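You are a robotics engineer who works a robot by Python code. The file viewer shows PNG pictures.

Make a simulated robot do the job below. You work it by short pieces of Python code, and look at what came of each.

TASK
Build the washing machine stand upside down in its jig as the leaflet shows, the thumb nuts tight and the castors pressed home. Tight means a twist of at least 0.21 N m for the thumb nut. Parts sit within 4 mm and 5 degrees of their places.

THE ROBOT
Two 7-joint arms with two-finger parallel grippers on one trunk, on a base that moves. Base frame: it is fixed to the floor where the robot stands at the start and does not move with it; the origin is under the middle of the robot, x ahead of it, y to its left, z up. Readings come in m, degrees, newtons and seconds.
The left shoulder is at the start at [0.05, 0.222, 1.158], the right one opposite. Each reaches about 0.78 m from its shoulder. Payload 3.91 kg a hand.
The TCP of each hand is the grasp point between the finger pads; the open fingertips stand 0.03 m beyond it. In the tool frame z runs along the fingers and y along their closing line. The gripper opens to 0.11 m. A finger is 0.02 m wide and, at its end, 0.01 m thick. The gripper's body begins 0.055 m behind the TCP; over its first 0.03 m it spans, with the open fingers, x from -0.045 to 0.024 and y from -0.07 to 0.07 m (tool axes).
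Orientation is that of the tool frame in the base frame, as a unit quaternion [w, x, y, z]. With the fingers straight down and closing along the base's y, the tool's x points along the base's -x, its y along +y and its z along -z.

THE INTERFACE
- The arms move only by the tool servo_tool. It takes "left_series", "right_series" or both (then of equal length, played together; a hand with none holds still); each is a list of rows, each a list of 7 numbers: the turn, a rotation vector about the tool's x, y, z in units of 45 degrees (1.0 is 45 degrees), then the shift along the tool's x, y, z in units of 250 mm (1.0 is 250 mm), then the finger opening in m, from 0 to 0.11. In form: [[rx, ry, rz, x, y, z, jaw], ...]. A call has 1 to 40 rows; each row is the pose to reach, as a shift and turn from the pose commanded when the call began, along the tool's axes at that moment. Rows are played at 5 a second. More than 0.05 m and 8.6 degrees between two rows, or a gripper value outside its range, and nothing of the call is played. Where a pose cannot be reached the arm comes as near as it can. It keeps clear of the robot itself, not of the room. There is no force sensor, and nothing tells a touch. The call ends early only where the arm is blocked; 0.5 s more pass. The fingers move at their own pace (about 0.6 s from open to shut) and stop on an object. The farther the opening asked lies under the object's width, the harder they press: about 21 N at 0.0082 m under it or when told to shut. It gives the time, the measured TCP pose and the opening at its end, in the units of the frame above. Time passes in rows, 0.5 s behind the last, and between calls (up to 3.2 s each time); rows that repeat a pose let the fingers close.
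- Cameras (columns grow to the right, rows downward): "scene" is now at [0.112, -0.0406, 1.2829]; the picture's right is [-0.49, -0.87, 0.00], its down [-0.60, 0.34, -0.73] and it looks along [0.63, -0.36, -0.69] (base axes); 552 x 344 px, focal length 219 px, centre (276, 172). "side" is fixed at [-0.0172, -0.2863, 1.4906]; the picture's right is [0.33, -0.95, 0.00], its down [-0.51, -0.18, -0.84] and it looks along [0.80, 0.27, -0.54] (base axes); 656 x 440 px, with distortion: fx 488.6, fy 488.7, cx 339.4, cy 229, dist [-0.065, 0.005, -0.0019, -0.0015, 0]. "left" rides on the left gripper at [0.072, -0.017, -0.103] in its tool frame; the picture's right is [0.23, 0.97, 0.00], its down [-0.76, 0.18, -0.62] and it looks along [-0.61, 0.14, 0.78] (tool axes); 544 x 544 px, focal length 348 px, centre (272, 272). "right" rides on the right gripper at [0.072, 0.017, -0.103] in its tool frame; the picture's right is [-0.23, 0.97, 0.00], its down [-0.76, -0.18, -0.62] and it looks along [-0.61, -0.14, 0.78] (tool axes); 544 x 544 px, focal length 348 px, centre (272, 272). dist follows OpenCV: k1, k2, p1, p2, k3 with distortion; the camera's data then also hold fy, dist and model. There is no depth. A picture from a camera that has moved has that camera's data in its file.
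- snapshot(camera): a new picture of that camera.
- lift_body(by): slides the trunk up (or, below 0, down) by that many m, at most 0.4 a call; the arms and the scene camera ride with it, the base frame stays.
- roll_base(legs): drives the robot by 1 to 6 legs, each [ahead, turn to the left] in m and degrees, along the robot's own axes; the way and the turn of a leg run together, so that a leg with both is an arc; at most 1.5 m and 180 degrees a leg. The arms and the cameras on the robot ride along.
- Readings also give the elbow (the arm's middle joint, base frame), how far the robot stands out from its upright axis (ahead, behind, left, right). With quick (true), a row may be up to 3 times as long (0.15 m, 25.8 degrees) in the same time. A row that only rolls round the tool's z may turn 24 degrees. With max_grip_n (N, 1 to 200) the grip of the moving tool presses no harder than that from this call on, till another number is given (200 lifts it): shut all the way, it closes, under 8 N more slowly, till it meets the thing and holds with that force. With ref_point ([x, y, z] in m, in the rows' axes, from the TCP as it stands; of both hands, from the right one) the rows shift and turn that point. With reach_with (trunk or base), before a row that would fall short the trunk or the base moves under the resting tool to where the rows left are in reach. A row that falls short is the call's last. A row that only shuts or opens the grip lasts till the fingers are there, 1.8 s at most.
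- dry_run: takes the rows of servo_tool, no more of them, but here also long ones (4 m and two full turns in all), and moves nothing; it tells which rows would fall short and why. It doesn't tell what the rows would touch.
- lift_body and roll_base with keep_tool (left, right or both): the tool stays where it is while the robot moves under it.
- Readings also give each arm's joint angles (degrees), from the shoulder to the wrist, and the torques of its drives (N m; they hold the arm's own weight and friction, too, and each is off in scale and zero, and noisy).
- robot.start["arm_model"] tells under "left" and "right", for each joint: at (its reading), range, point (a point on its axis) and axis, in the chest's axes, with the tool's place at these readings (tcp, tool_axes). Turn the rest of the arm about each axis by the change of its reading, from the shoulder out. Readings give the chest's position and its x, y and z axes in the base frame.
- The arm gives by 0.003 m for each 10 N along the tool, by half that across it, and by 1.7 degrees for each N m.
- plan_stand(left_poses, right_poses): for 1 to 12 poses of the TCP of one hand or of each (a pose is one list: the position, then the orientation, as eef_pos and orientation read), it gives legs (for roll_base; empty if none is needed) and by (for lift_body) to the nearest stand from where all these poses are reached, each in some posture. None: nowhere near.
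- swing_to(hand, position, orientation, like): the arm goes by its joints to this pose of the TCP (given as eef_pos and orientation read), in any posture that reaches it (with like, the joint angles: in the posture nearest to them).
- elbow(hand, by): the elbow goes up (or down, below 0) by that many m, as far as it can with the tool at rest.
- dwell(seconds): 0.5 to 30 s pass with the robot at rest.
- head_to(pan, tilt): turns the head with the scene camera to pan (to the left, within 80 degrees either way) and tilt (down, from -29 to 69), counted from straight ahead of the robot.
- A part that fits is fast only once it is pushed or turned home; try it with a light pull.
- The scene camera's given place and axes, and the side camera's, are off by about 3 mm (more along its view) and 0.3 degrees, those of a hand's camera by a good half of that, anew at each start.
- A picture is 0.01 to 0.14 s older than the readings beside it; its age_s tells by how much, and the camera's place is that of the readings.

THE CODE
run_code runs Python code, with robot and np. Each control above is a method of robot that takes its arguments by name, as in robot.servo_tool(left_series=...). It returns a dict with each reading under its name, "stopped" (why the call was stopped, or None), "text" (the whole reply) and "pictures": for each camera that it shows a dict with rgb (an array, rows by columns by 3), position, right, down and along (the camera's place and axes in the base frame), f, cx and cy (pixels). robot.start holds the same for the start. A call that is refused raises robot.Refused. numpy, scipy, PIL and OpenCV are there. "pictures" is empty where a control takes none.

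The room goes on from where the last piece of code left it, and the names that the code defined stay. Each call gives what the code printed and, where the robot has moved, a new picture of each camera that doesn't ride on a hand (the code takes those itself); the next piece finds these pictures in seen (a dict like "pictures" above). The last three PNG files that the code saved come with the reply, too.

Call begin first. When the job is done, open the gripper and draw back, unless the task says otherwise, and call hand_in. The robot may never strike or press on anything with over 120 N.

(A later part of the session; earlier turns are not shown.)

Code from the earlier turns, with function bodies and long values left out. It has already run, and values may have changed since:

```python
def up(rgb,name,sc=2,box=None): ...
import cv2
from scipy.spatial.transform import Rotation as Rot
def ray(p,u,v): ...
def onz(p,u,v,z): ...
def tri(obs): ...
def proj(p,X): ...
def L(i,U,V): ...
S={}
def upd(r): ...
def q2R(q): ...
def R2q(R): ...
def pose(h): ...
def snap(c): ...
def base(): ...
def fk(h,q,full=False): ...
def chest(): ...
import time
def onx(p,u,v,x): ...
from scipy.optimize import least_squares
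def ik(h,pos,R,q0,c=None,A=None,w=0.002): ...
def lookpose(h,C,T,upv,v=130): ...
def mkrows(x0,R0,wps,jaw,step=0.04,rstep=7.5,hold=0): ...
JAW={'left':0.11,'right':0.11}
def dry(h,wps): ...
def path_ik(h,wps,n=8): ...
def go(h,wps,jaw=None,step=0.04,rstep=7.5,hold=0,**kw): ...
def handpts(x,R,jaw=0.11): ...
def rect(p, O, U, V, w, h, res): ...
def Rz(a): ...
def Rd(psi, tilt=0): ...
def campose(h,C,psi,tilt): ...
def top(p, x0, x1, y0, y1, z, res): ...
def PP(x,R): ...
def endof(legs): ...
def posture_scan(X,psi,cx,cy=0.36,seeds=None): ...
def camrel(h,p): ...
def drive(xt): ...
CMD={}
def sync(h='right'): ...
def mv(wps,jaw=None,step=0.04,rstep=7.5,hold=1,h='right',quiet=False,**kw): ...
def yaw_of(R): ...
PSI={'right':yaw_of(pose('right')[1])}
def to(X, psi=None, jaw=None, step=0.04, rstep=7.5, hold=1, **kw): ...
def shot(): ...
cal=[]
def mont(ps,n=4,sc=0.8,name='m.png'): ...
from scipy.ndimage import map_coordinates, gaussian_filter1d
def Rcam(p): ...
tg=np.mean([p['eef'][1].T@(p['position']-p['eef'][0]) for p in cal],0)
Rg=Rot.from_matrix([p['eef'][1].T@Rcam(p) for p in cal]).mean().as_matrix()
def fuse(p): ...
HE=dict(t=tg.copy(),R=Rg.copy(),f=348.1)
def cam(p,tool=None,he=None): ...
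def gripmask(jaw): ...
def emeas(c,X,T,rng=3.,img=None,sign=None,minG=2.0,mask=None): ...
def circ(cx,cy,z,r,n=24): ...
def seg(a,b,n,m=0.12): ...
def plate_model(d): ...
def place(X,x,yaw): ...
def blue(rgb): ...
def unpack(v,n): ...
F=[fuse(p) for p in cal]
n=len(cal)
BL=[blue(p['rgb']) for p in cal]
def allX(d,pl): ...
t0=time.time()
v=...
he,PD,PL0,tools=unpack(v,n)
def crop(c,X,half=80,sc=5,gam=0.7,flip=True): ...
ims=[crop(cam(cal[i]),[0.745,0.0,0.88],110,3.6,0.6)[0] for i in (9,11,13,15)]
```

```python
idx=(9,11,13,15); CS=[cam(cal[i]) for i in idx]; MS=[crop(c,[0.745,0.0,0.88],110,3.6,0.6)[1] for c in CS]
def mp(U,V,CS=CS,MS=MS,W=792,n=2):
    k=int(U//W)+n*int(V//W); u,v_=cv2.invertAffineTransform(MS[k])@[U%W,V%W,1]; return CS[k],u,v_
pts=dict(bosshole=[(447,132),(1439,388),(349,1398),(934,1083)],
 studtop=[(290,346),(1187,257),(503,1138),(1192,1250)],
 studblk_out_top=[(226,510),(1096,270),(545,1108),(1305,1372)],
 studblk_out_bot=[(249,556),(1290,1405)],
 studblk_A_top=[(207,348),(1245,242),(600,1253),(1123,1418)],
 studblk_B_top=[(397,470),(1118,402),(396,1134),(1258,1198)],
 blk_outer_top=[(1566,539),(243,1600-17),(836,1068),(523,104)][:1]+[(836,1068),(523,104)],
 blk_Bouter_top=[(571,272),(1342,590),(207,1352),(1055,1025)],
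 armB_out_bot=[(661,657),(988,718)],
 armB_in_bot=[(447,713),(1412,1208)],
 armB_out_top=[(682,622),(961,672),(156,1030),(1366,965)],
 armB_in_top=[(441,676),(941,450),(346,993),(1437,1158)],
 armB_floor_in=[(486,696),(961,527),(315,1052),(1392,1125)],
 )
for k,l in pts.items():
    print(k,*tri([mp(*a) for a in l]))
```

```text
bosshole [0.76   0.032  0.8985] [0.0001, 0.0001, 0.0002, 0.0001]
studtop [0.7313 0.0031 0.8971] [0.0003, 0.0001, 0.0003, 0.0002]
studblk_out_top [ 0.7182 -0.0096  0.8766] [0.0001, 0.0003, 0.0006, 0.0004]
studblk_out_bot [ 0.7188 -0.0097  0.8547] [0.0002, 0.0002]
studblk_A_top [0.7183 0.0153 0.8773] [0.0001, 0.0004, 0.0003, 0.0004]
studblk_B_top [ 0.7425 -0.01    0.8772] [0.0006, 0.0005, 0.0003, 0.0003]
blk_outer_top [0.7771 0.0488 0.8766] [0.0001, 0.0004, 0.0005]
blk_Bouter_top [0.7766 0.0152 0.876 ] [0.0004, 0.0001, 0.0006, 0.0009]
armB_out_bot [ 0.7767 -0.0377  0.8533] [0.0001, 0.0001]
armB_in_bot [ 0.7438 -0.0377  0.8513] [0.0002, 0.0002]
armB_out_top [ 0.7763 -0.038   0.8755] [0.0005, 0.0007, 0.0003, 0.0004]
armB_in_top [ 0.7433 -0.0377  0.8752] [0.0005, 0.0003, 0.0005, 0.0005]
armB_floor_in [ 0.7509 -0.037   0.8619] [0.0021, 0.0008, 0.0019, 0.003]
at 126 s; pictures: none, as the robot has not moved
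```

```python
def fit(cams,model,v0,sig,rngs=(4,2.5,1.5),chan=None,minG=2.0,verbose=False):
    # model(v,c)-> X,T,vis,sign(or None)
    v=np.array(v0,float); v0=v.copy(); sig=np.array(sig,float)
    for rng in rngs:
        M=[]
        for c in cams:
            X,T,vis,sg=model(v,c)
            uv,nn,ok,g=emeas(c,X,T,rng,None if chan is None else chan(c['rgb']),sign=sg,minG=minG,mask=c.get('mask'))
            M.append((uv,nn,ok&vis))
        def res(w):
            out=[]
            for c,(uv,nn,ok) in zip(cams,M):
                X=model(v0+w*sig,c)[0]; e=((proj(c,X[ok])-uv[ok])*nn[ok]).sum(1)/0.4
                out.append(e/(1+e**2/1.5)**.35)
            return np.concatenate(out+[w])
        s=least_squares(res,(v-v0)/sig,max_nfev=15); v=v0+s.x*sig
    N=sum(m[2].sum() for m in M); err=np.median(np.abs(s.fun[:N]))*.4 if N else 9
    if verbose: print('n',N,'med px',round(err,3))
    fit.last=(M,N,err)
    return v
def draw(c,Xs,ctr,half=90,sc=4.4,gam=0.6,col=(255,0,0)):
    im,M=crop(c,ctr,half,sc,gam); im=np.ascontiguousarray(im)
    if Xs is not None and len(Xs):
        for u in proj(c,np.array(Xs)):
            a=M@[u[0],u[1],1]; cv2.circle(im,(int(round(a[0]*16)),int(round(a[1]*16))),24,col,-1,cv2.LINE_AA,4)
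    return im
def grid(ims,n=2,name='m.png'):
    ims=list(ims)
    while len(ims)%n: ims.append(np.zeros_like(ims[0]))
    up(np.vstack([np.hstack(ims[i:i+n]) for i in range(0,len(ims),n)]),name,1)
def m_circ(n=32):
    def f(v,c):
        X,T,U=circ(v[0],v[1],v[2],v[3],n); return X,T,np.ones(n,bool),None
    return f
def cylsil(c,x,y,z0,z1,r,n=6):
    d=np.array([x,y])-c['position'][:2]; D=np.linalg.norm(d); d/=D; s=min(r/D,0.99); p=np.array([-d[1],d[0]]); o=[]
    for k in(-1,1):
        q=np.array([x,y])+r*(k*p*np.sqrt(1-s*s)-d*s); o.append(seg([*q,z0],[*q,z1],n))
    return np.vstack([a[0] for a in o]),np.vstack([a[1] for a in o])
CC=[cam(p) for p in cal]
for x in (0.86,0.76,0.66):
    print('hole',fit(CC,m_circ(16),[x,.032,.8985,.004],[.003]*3+[.001],(2,1.5),verbose=True))
    print('boss',fit(CC,m_circ(),[x,.032,.8985,.0105],[.003]*3+[.001],(2,1.5),verbose=True))
    def ms(v,c):
        X,T,_=circ(*v,16); X2,T2=cylsil(c,v[0],v[1],0.879,v[2]-.002,v[3]); return np.vstack([X,X2]),np.vstack([T,T2]),np.ones(28,bool),None
    print('stud',fit(CC,ms,[x-.029,.003,.897,.0035],[.003]*3+[.001],(2,1.5),verbose=True))
for x in (0.803,0.703):
    v_=fit(CC,m_circ(16),[x,-.125,.868,.004],[.005]*3+[.001],(6,3,2,1.5),verbose=True);print('nuthole',v_)
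    print('nut',fit(CC,m_circ(48),[*v_[:3],.014],[.003]*3+[.001],(3,2,1.5),verbose=True))
grid([draw(CC[i],None,[0.803,-.125,.865],45,8.8) for i in (1,4,5,6)]+[draw(CC[i],None,[0.703,-.125,.865],45,8.8) for i in (0,7)],3)
```

```text
n 83 med px 0.147
hole [0.8601 0.032  0.8984 0.004 ]
n 165 med px 0.254
boss [0.86   0.032  0.8976 0.0106]
n 287 med px 0.27
stud [0.8311 0.0029 0.8968 0.0031]
n 170 med px 0.153
hole [0.7601 0.032  0.8984 0.0041]
n 343 med px 0.238
boss [0.7601 0.032  0.8984 0.0109]
n 392 med px 0.343
stud [0.731  0.0031 0.8969 0.003 ]
n 112 med px 0.142
hole [0.6598 0.0321 0.8982 0.004 ]
n 220 med px 0.299
boss [0.6599 0.0322 0.8981 0.011 ]
n 173 med px 0.256
stud [0.6309 0.0031 0.8955 0.0039]
n 146 med px 0.187
nuthole [ 0.8019 -0.1282  0.871   0.0043]
n 435 med px 0.33
nut [ 0.8018 -0.1281  0.8715  0.0146]
n 165 med px 0.185
nuthole [ 0.7018 -0.1282  0.8711  0.0043]
n 476 med px 0.281
nut [ 0.7018 -0.1282  0.8702  0.0142]
at 126 s; pictures: none, as the robot has not moved
```

```python
grid([draw(CC[i],None,[0.803,-.128,.865],42,6) for i in (1,4,5,6)]+[draw(CC[i],None,[0.703,-.128,.865],42,6) for i in (0,7)],3,'n.png')
import os; print(os.listdir('.'))
```

```text
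['l1.png', 'now.json', '.link', 'r.png', '.new', '.mark', 'sc.png', '.shown', 'n.png', 'l0.png', 'l.png', 'printed.txt', 'left.png', 'look.png', 'pics', 'm.png', 'side.png', 'right.png']
at 126 s; pictures: n.png
```

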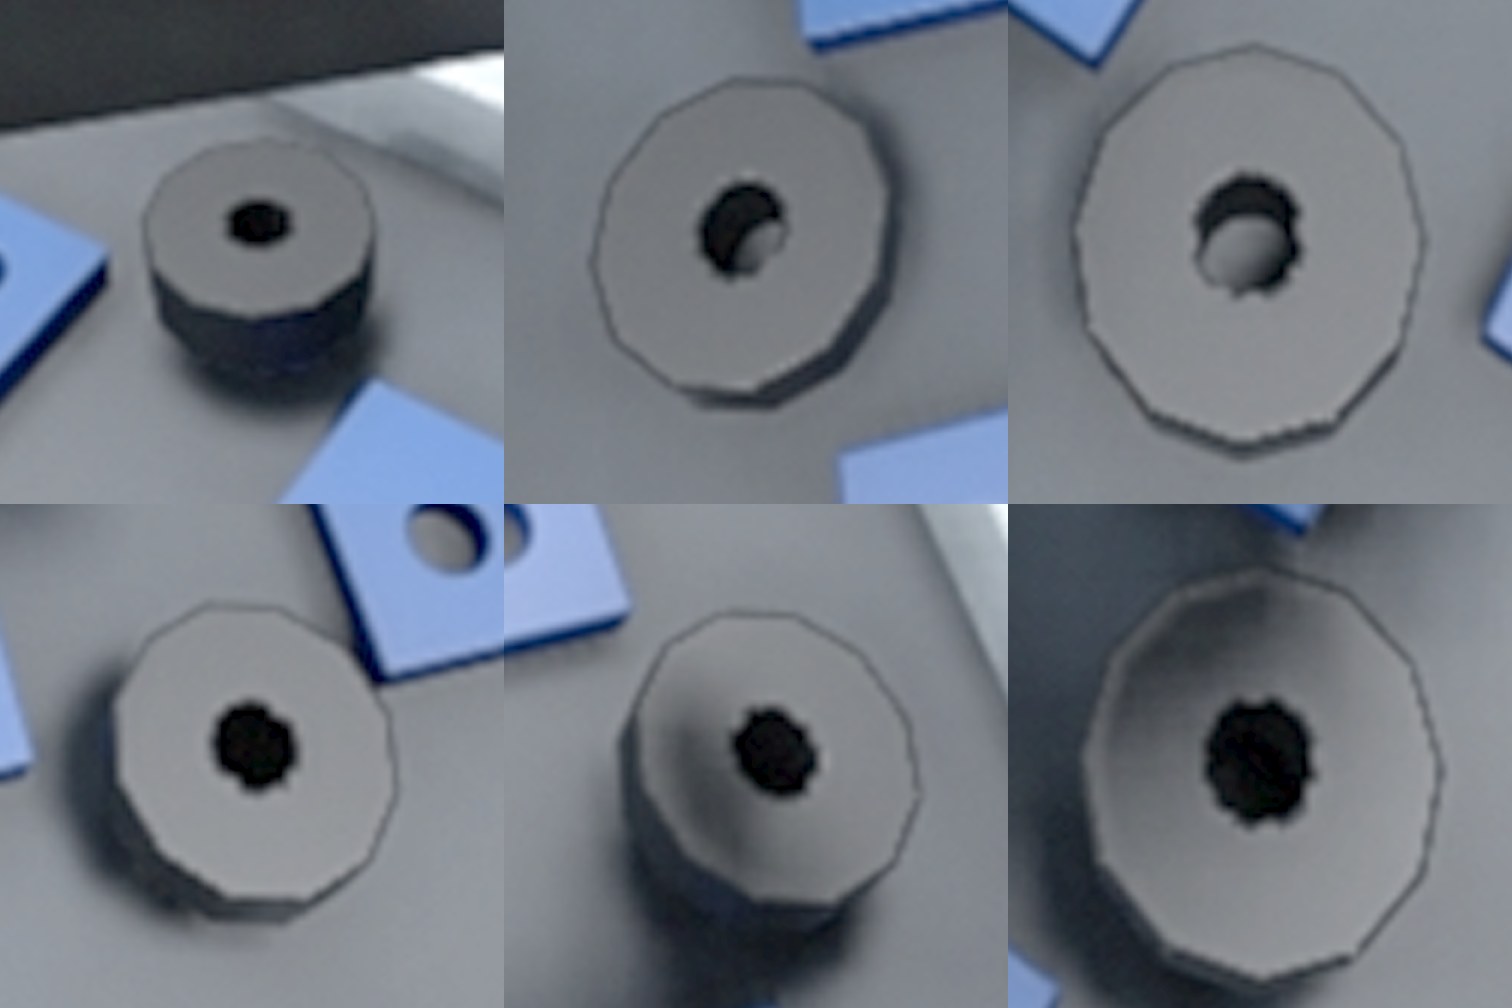

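```python
jp=[]
to([0.80,-0.02,1.0],0)
for psi in (0,-90,-180,-270):
    to(np.array([0.965,-0.012,0.97])-Rz(psi)@[0.02,0,0],psi); jp.append(shot()); print(psi,S['right_joint angles'],np.round(S['right_elbow'],2))
grid([draw(cam(p),None,[0.965,-0.012,0.875],110,3.4,0.7) for p in jp],2,'m.png')
```

```text
err [-2.  -3.5 -0.5] [-0.11  0.34  0.  ]
0 [-58.5, 128.0, 44.8, 89.2, -70.0, 72.3, -157.9] [ 0.68 -0.1   1.24]
-90 [-54.5, 138.5, 34.3, 85.9, -59.2, 65.2, -69.8] [ 0.71 -0.07  1.27]
-180 [-55.5, 142.5, 29.7, 77.6, -52.1, 64.3, 12.0] [ 0.72 -0.05  1.27]
-270 [-51.3, 139.9, 24.2, 81.8, -51.3, 61.8, 100.0] [ 0.71 -0.06  1.29]
at 138 s; pictures: scene, side, m.png
```

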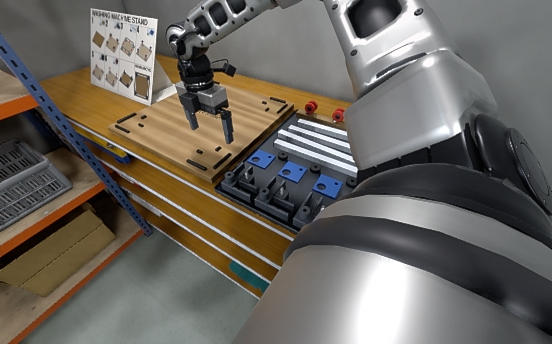

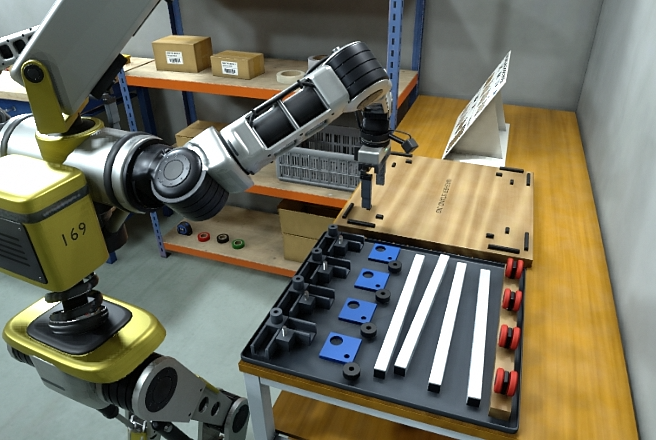

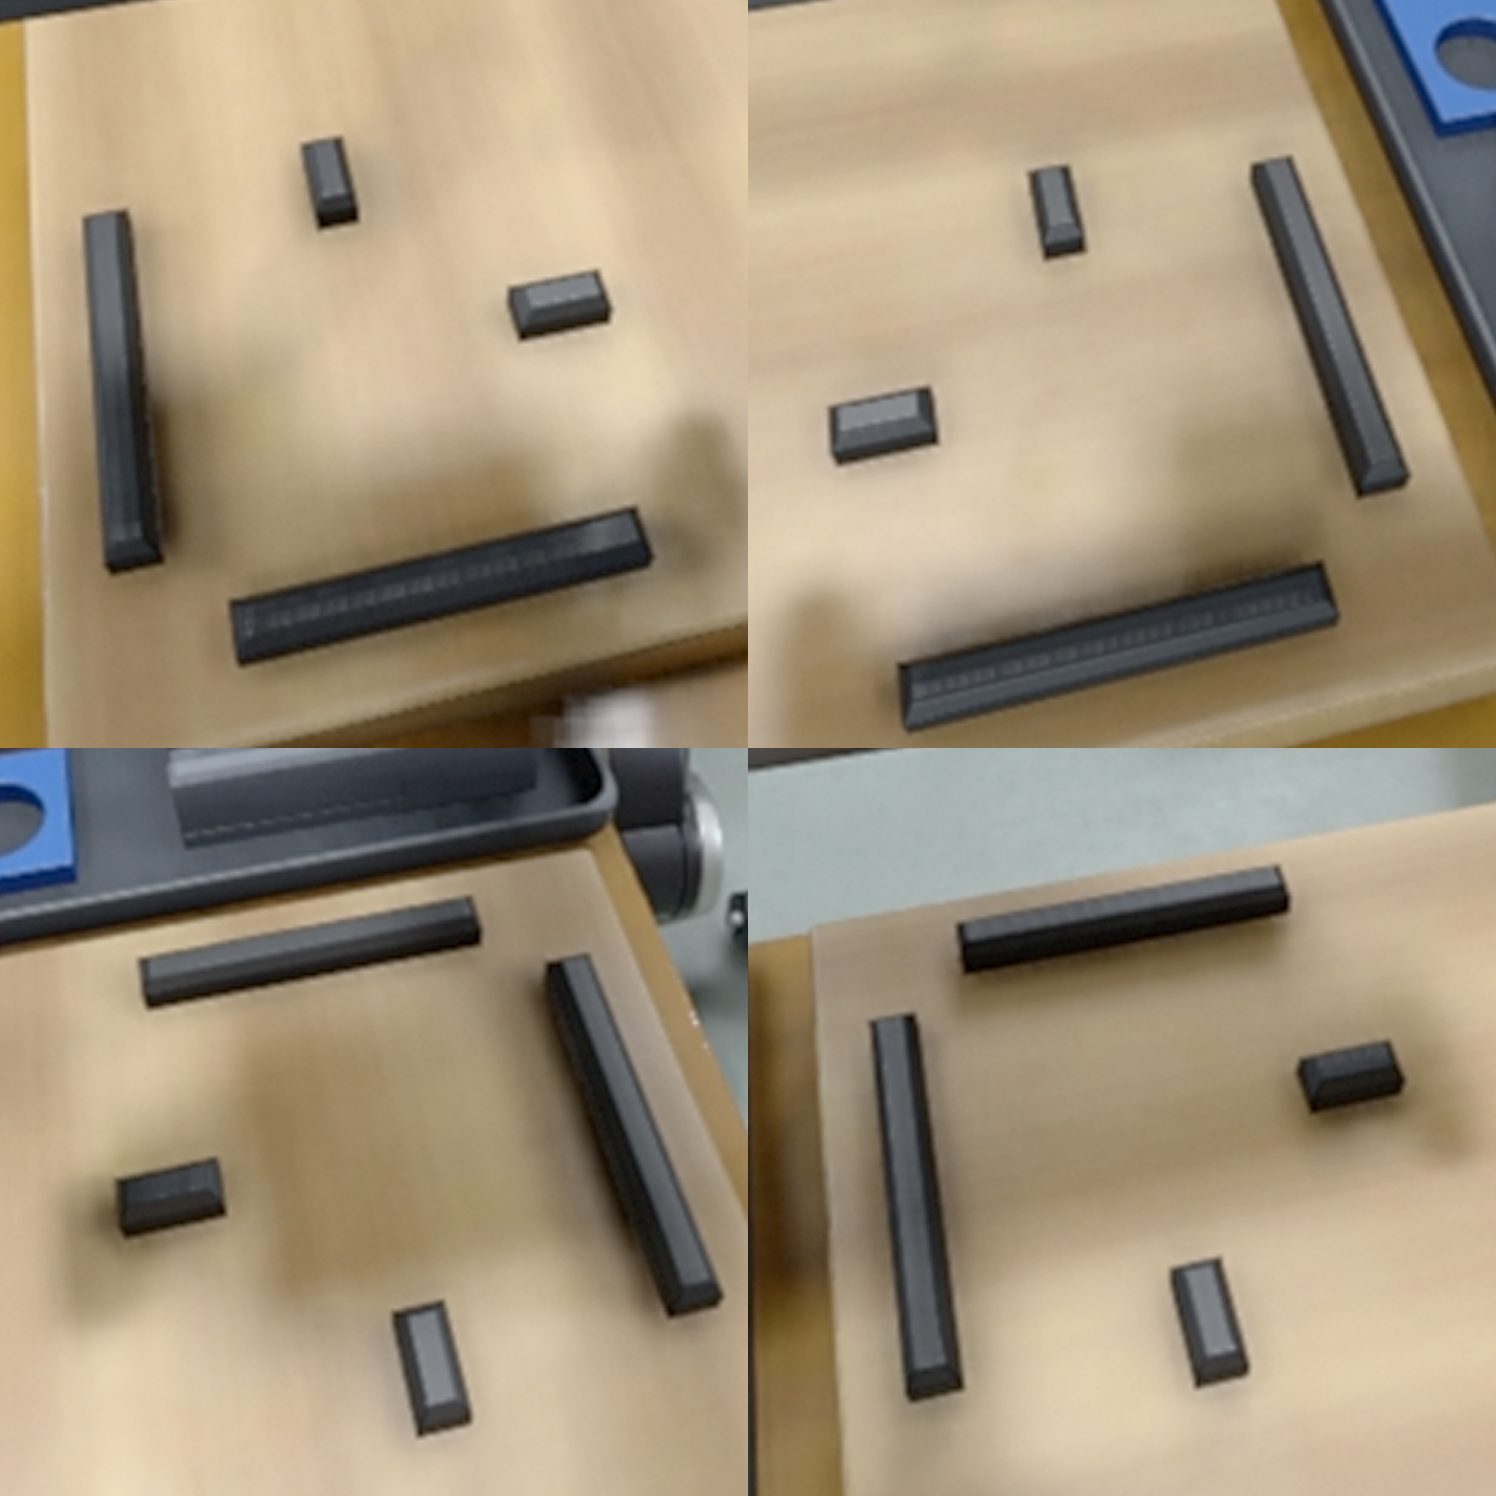

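```python
PSIG=np.array([.00055]*3+[np.radians(.07)]*3)
def dtool(F,w): d=w*PSIG; return (F[0]+d[:3],Rot.from_rotvec(d[3:]).as_matrix()@F[1])
def fitBA(pics,model,v0,sig,rngs=(6,3,2),chan=None,minG=3.0,verbose=True,store=True):
    v0=np.array(v0,float); sig=np.array(sig,float); m=len(v0); F=[fuse(p) for p in pics]; w=np.zeros(m+6*len(pics))
    IM=[None if chan is None else chan(p['rgb']) for p in pics]
    def cams(w): return [cam(p,dtool(F[i],w[m+6*i:m+6*i+6])) for i,p in enumerate(pics)]
    for rng in rngs:
        M=[]
        for i,c in enumerate(cams(w)):
            X,T,vis,sg=model(v0+w[:m]*sig,c)
            uv,nn,ok,g=emeas(c,X,T,rng,IM[i],sign=sg,minG=minG,mask=pics[i].get('mask')); M.append((uv,nn,ok&vis))
        def res(w):
            out=[]
            for c,(uv,nn,ok) in zip(cams(w),M):
                X=model(v0+w[:m]*sig,c)[0]; e=((proj(c,X[ok])-uv[ok])*nn[ok]).sum(1)/0.4
                out.append(e/(1+e**2/1.5)**.35)
            return np.concatenate(out+[w])
        s=least_squares(res,w,max_nfev=12); w=s.x
    N=sum(k[2].sum() for k in M); err=np.median(np.abs(s.fun[:N]))*.4 if N else 9
    if verbose: print('n',N,'med px',round(err,3),'max dpose',np.abs(w[m:]).max().round(1))
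    if store:
        for i,p in enumerate(pics): p['tool']=dtool(F[i],w[m+6*i:m+6*i+6])
    fitBA.last=(M,N,err)
    return v0+w[:m]*sig
def gray(rgb): return rgb.astype(np.float32).mean(-1)
def boxsil(cl,x0,x1,y0,y1,z0,z1,step=0.005):
    cs=[(x1,y1),(x0,y1),(x0,y0),(x1,y0)];Xs=[];Ts=[];V=[]
    for i in range(4):
        a,b=np.array(cs[i]),np.array(cs[(i+1)%4]); n_=12 if np.linalg.norm(b-a)>0.04 else (4 if np.linalg.norm(b-a)>0.012 else 2)
        X,T=seg([*a,0],[*b,0],n_,0.08 if n_>4 else 0.3); N=np.stack([T[:,1],-T[:,0],T[:,2]],1)
        d=X-cl; out=(N*d).sum(1); X[:,2]=np.where(out<0,z0,z1)
        Xs.append(X);Ts.append(T);V.append(out<0.9*np.abs(d[:,2]))
    return np.vstack(Xs),np.vstack(Ts),np.concatenate(V)
def pocket(c,o,yaw,d):
    g,w,a0,a1,b0,b1,h=d; cl=Rz(yaw).T@(c['position']-np.array(o))
    B=[(-a1,-a0,g,g+w),(g,g+w,-a1,-a0),(-b1,-b0,-g-w,-g),(-g-w,-g,-b1,-b0)]
    r=[boxsil(cl,*b,0,h) for b in B]
    X=place(np.vstack([a[0] for a in r]),o,yaw);T=place(np.vstack([a[1] for a in r]),[0,0,0],yaw)
    return X,T,np.concatenate([a[2] for a in r]),-np.ones(len(X))
JD=np.array([.018,.008,-.008,.060,.050,.068,.004])
def m_p(v,c): return pocket(c,v[:3],v[3],v[4:])
vj=fitBA(jp,m_p,[0.945,0.009,0.872,90,*JD],[.005]*3+[1]+[.003]*7,(10,6,3,2),gray,8)
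print(vj)
grid([draw(cam(p),m_p(vj,cam(p))[0],[0.965,-0.012,0.875],110,3.4,0.7) for p in jp],2,'m.png')
```

```text
n 303 med px 0.071 max dpose 0.9
[ 0.9487  0.0102  0.8719 89.9479  0.0179  0.0086 -0.0078  0.06    0.0504
  0.068   0.0061]
at 138 s; pictures: m.png
```

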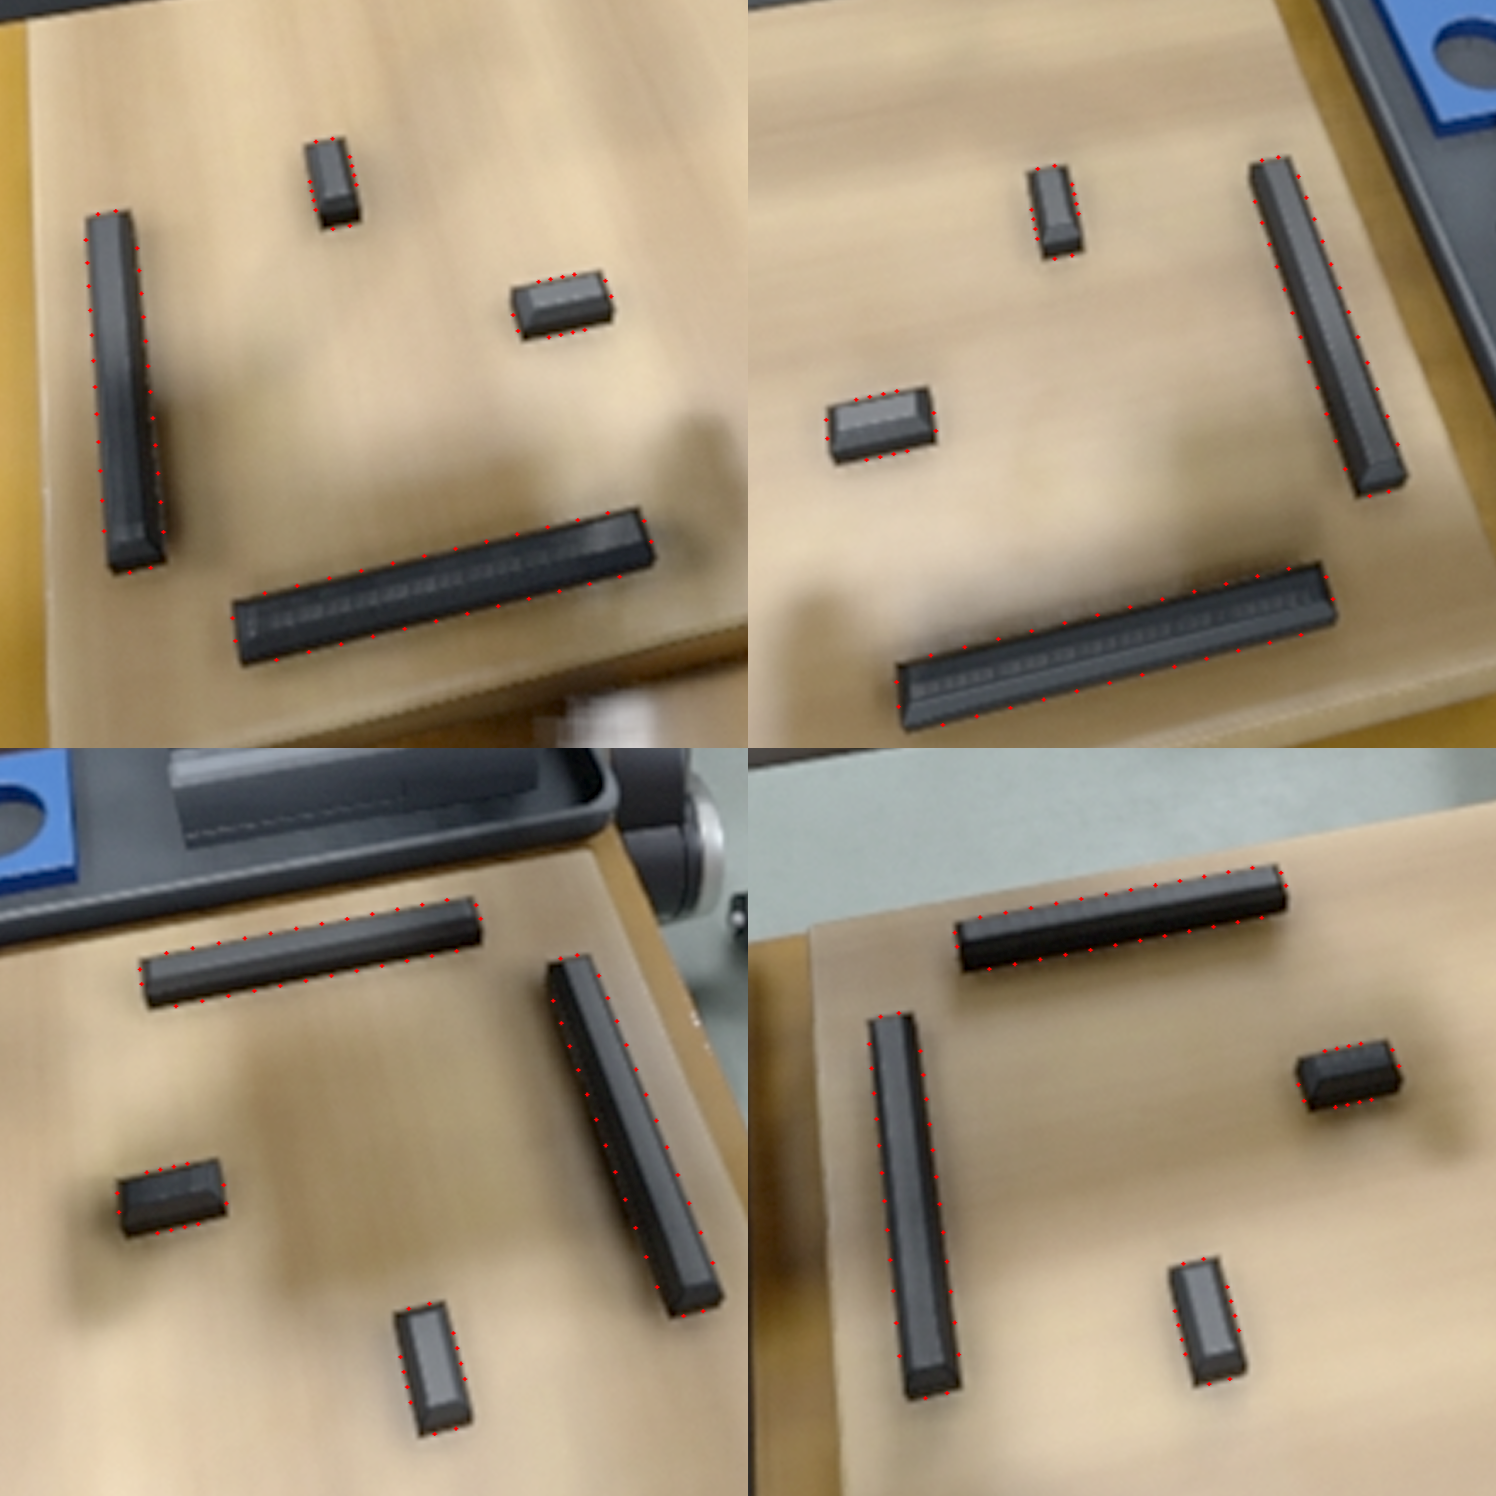

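```python
JD=vj[4:].copy(); ZJ=0.8719; ZT=0.8536
def toolcam(p): return cam(p,(np.zeros(3),np.eye(3)))
p=jp[0]; c=toolcam(p); j=p['jaw']/2
ims=[]
for s_ in(-1,1):
    X=np.vstack([seg([-.01,s_*j,.03],[.01,s_*j,.03],6,0)[0],seg([-.01,s_*j,.03],[-.01,s_*j,-.01],9,0)[0],seg([.01,s_*j,.03],[.01,s_*j,-.01],9,0)[0],[[.01,s_*(j+.01),.03]]])
    ims.append(draw(c,X,[0,s_*j,.02],60,6.2))
for i,X0 in ((10,[0.895,0.055,.86]),(13,[0.82,0.058,.86])):
    X=np.vstack([seg([.78,.06,z],[.9,.06,z],13,0)[0] for z in (.865,)])
    ims.append(draw(CC[i],X,X0,60,6.2))
grid(ims,2)
```

```text
at 138 s; pictures: m.png
```

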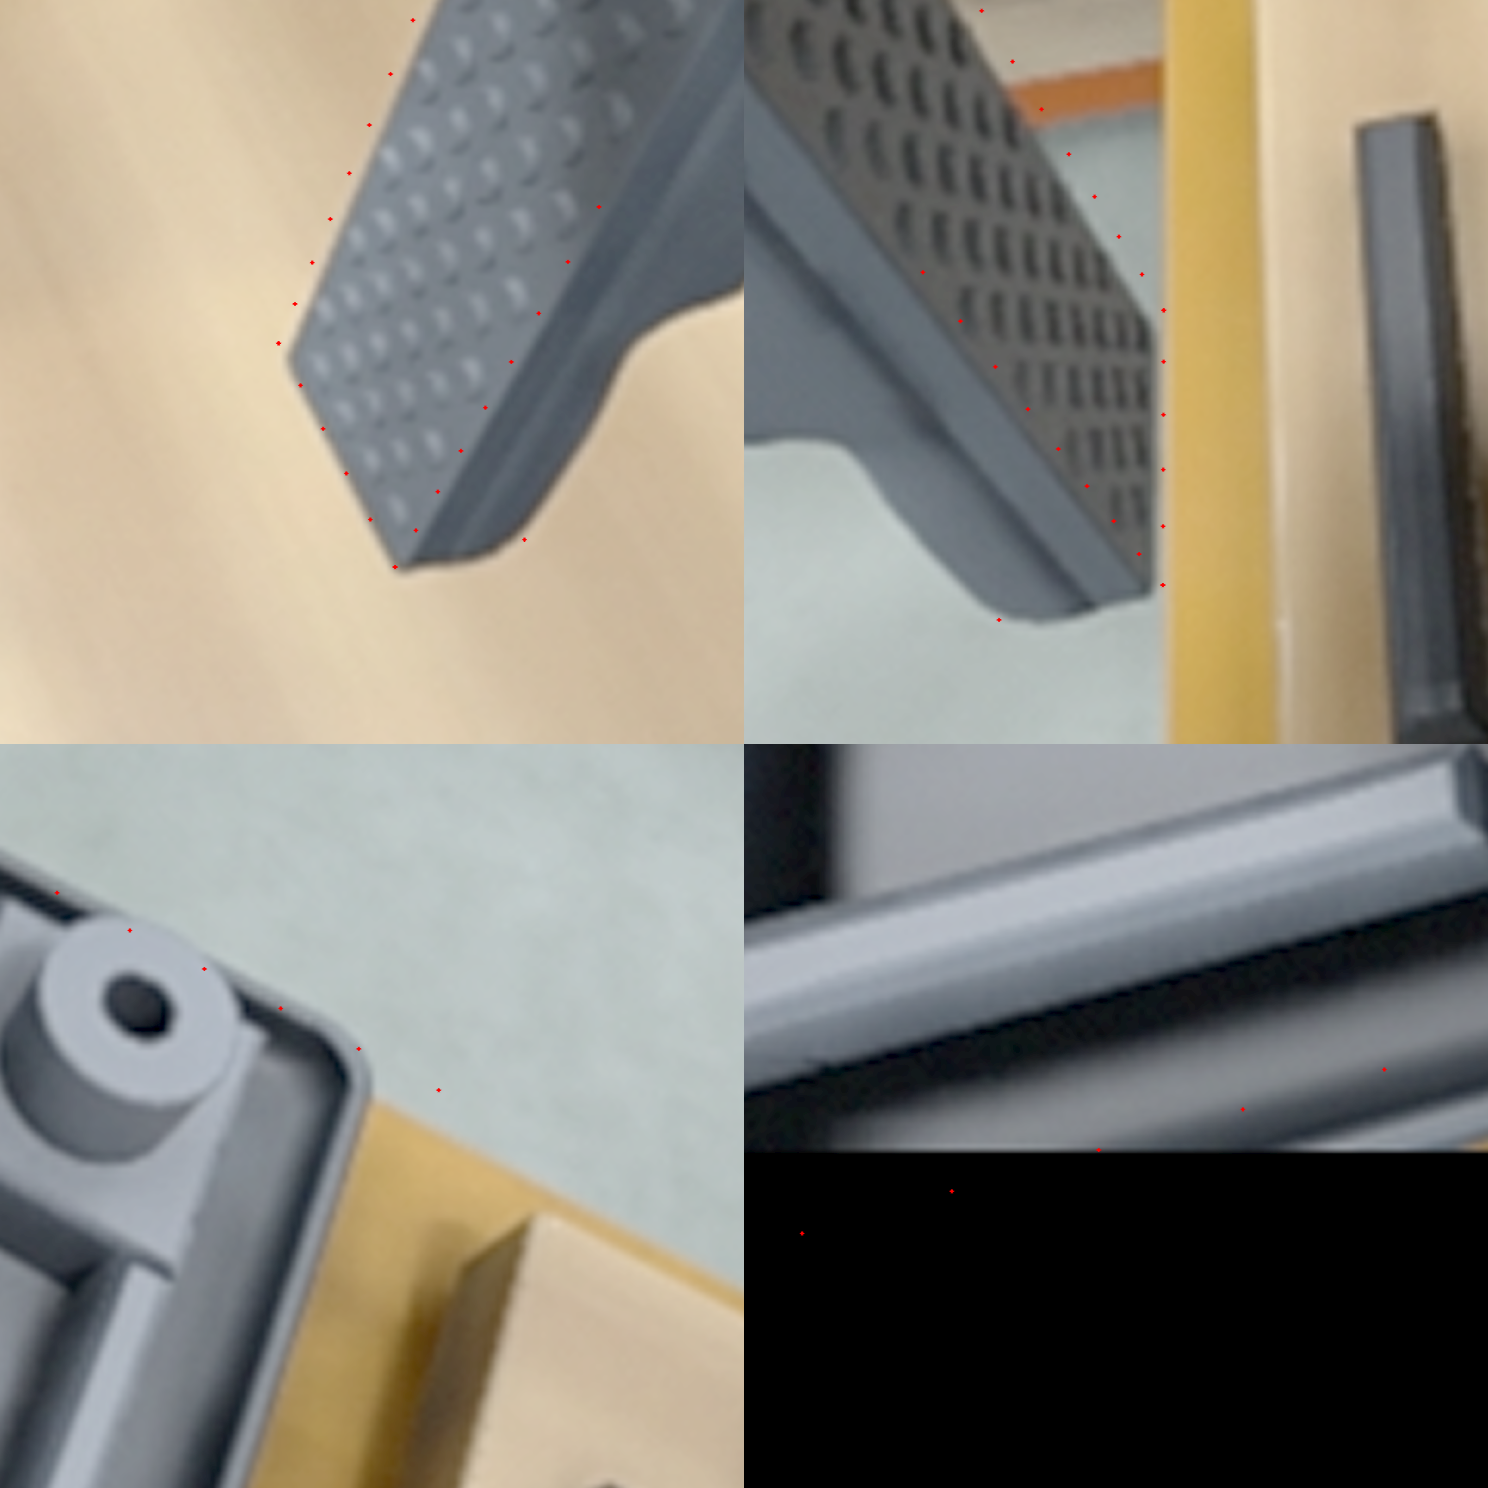

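```python
def jawto(w,n=1,**kw):
    JAW['right']=w
    r=upd(robot.servo_tool(right_series=[[0,0,0,0,0,0,float(w)]]*n,**kw)); return r
to([1.03,-0.10,1.0],-90)
fp=[]
for w in (0.11,0.085,0.06,0.035,0.015):
    jawto(w,2); fp.append(shot()); print(S['right_width'])
def m_f(v,c):
    zt,dj,xa,xb,yo=v; Xs=[];Ts=[];V=[]
    for s_ in(-1,1):
        y=yo+s_*(c['jaw']/2+dj)
        for a,b in (([xa,y,zt],[xb,y,zt]),([xa,y,zt],[xa,y,zt-.03]),([xb,y,zt],[xb,y,zt-.03])):
            X,T=seg(a,b,8);Xs.append(X);Ts.append(T);V.append(np.full(8,s_*(y-HE['t'][1])>0.004))
    return np.vstack(Xs),np.vstack(Ts),np.concatenate(V),None
FC=[dict(toolcam(p),mask=np.ones((544,544),np.uint8)) for p in fp]
vf=fit(FC,m_f,[.029,0,-.01,.01,0],[.003,.001,.002,.002,.001],(4,2.5,1.5),verbose=True); print(vf)
grid([draw(c,m_f(vf,c)[0],[0,0,.02],150,2.5) for c in FC[1:]],2)
```

```text
0.1097
0.085
0.0599
0.0349
0.0151
n 191 med px 0.133
[ 0.0317  0.0008 -0.0094  0.01    0.0001]
at 147 s; pictures: scene, side, m.png
```

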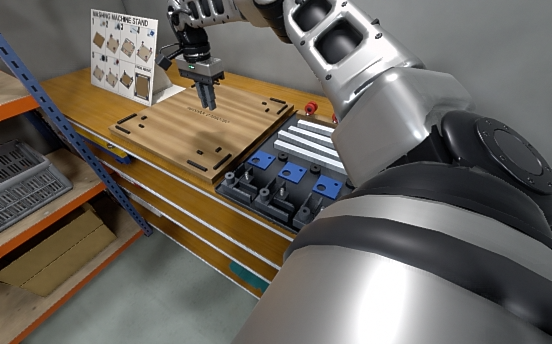

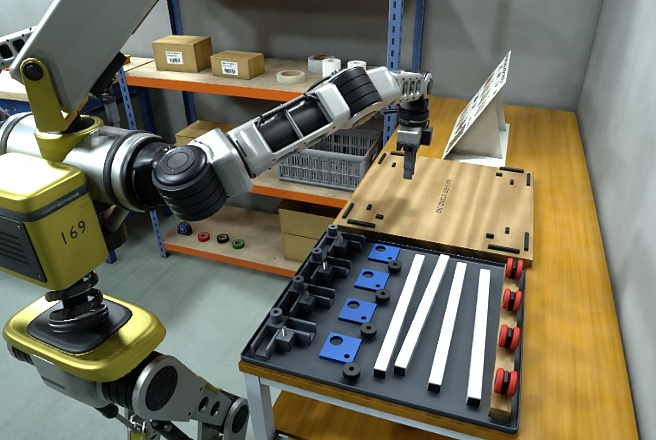

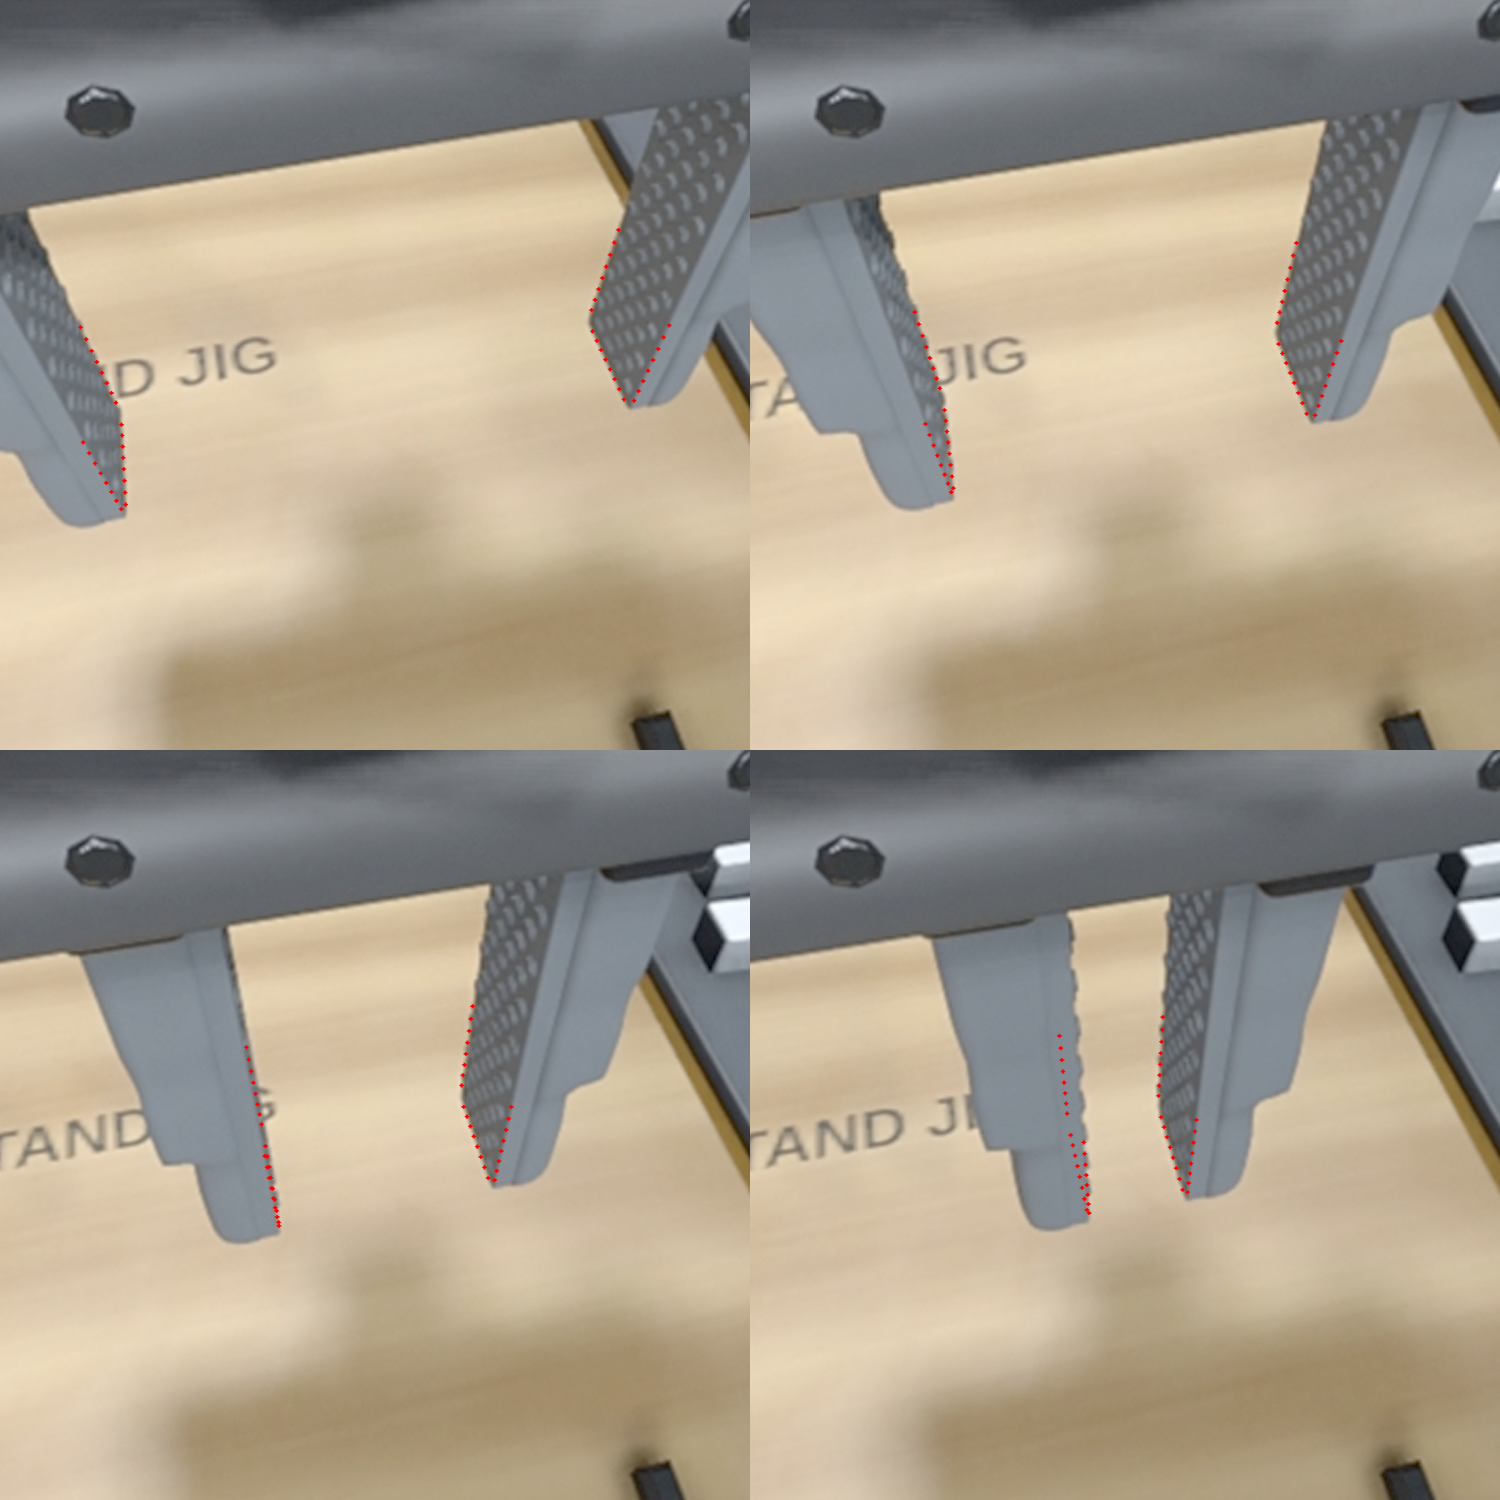

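```python
FT=0.031
def m_plates(pls):
    def f(v,c):
        X,T,N=allX(PD,pls); vd=X-c['position']; vd/=np.linalg.norm(vd,axis=1)[:,None]
        return X,T,(N*vd).sum(1)>-0.02,np.ones(len(X))
    return f
TRAYPL=list(PL0)
def loc_tray(p,verbose=True):
    fitBA([p],m_plates(TRAYPL),[],[],(5,3,2),blue,6,verbose); return p['tool']
def corr(p,X,psi,gain=1.0,hold=2,step=0.02,**kw):
    # move so that the true tool pose (per picture p) becomes X,psi
    x,R=p['tool']; xc,Rc=p['cmd']
    Xn=np.array(X)+(xc-x); Rn=Rc@R.T@Rd(psi)
    PSI['right']=psi
    return mv((Xn,Rn),step=step,hold=hold,**kw)
def terr(p,X,psi):
    x,R=p['tool']; return ((x-np.array(X))*1000).round(2),np.degrees(Rot.from_matrix(R@Rd(psi).T).as_rotvec()).round(2)
CORN=[np.array([x,0.032,ZT]) for x in (0.86,0.76,0.66,0.56)]
GC=np.array([-0.031,-0.0127,0.0125+FT])
X=CORN[0]+GC
to(X+[0,0,0.10],-180,jaw=0.072)
to(X+[0,0,0.04],-180,hold=2)
p=shot(); loc_tray(p); print(terr(p,X+[0,0,.04],-180),S['right_joint angles'],S['right_elbow'])
def fingerpts(X,psi,w):
    return place(np.vstack([seg([-.01,s*(w/2+b),FT],[.01,s*(w/2+b),FT],5,0)[0] for s in(-1,1) for b in (0,.01)])@np.diag([-1.,1,-1]),X,psi)
grid([draw(cam(p),fingerpts(X,-180,.072),X-[0,0,.02],150,4)],1)
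```

```text
n 43 med px 0.059 max dpose 1.0
(array([-1.8 , -1.88, -0.95]), array([0.09, 0.  , 0.17])) [-32.2, 132.7, 8.0, 120.7, -68.6, 47.7, 33.3] [0.6356, -0.0886, 1.3166]
at 151 s; pictures: scene, side, m.png
```

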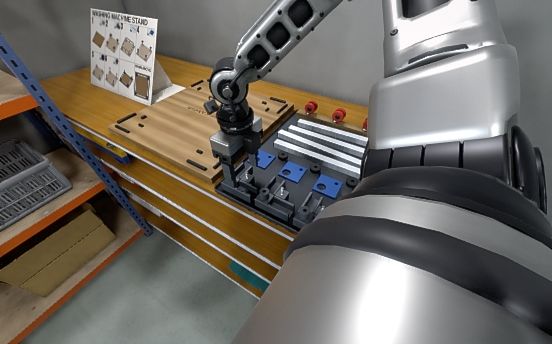

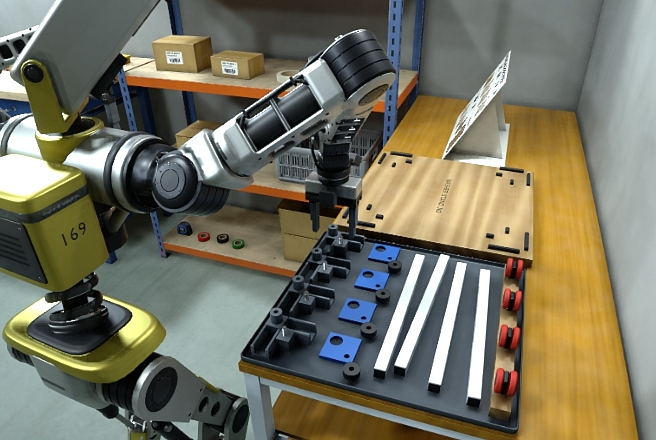

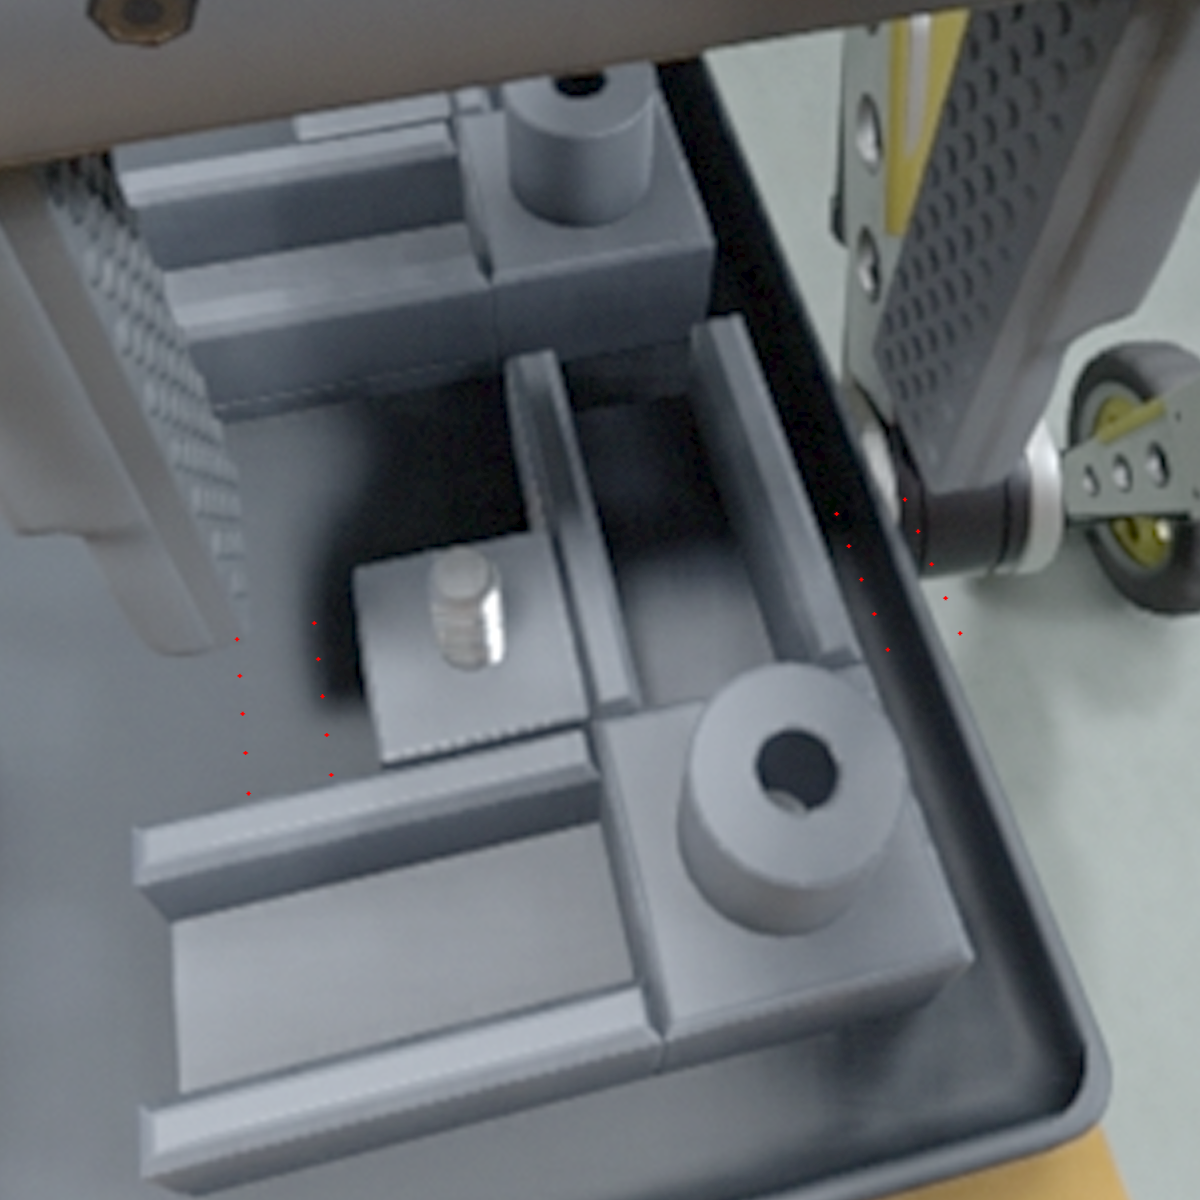

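```python
corr(p,X+[0,0,.02],-180); jawto(0.068)
p=shot(); loc_tray(p); print(terr(p,X+[0,0,.02],-180))
corr(p,X,-180,step=0.01)
p0=shot(); loc_tray(p0); print(terr(p0,X,-180))
jawto(0.045,3); print(S['right_width'])
p1=shot(); loc_tray(p1); print(terr(p1,X,-180))
grid([draw(cam(q),None,X-[0,0,.02],170,2.3) for q in (p0,p1)],2)
```

```text
n 24 med px 0.072 max dpose 0.6
(array([ 1.38, -0.44,  0.37]), array([-0.27, -0.08, -0.36]))
n 19 med px 0.058 max dpose 0.4
(array([0.51, 1.1 , 0.86]), array([0.1 , 0.14, 0.15]))
0.0583
n 22 med px 0.124 max dpose 0.4
(array([0.66, 1.15, 0.96]), array([0.17, 0.14, 0.15]))
at 155 s; pictures: scene, side, m.png
```

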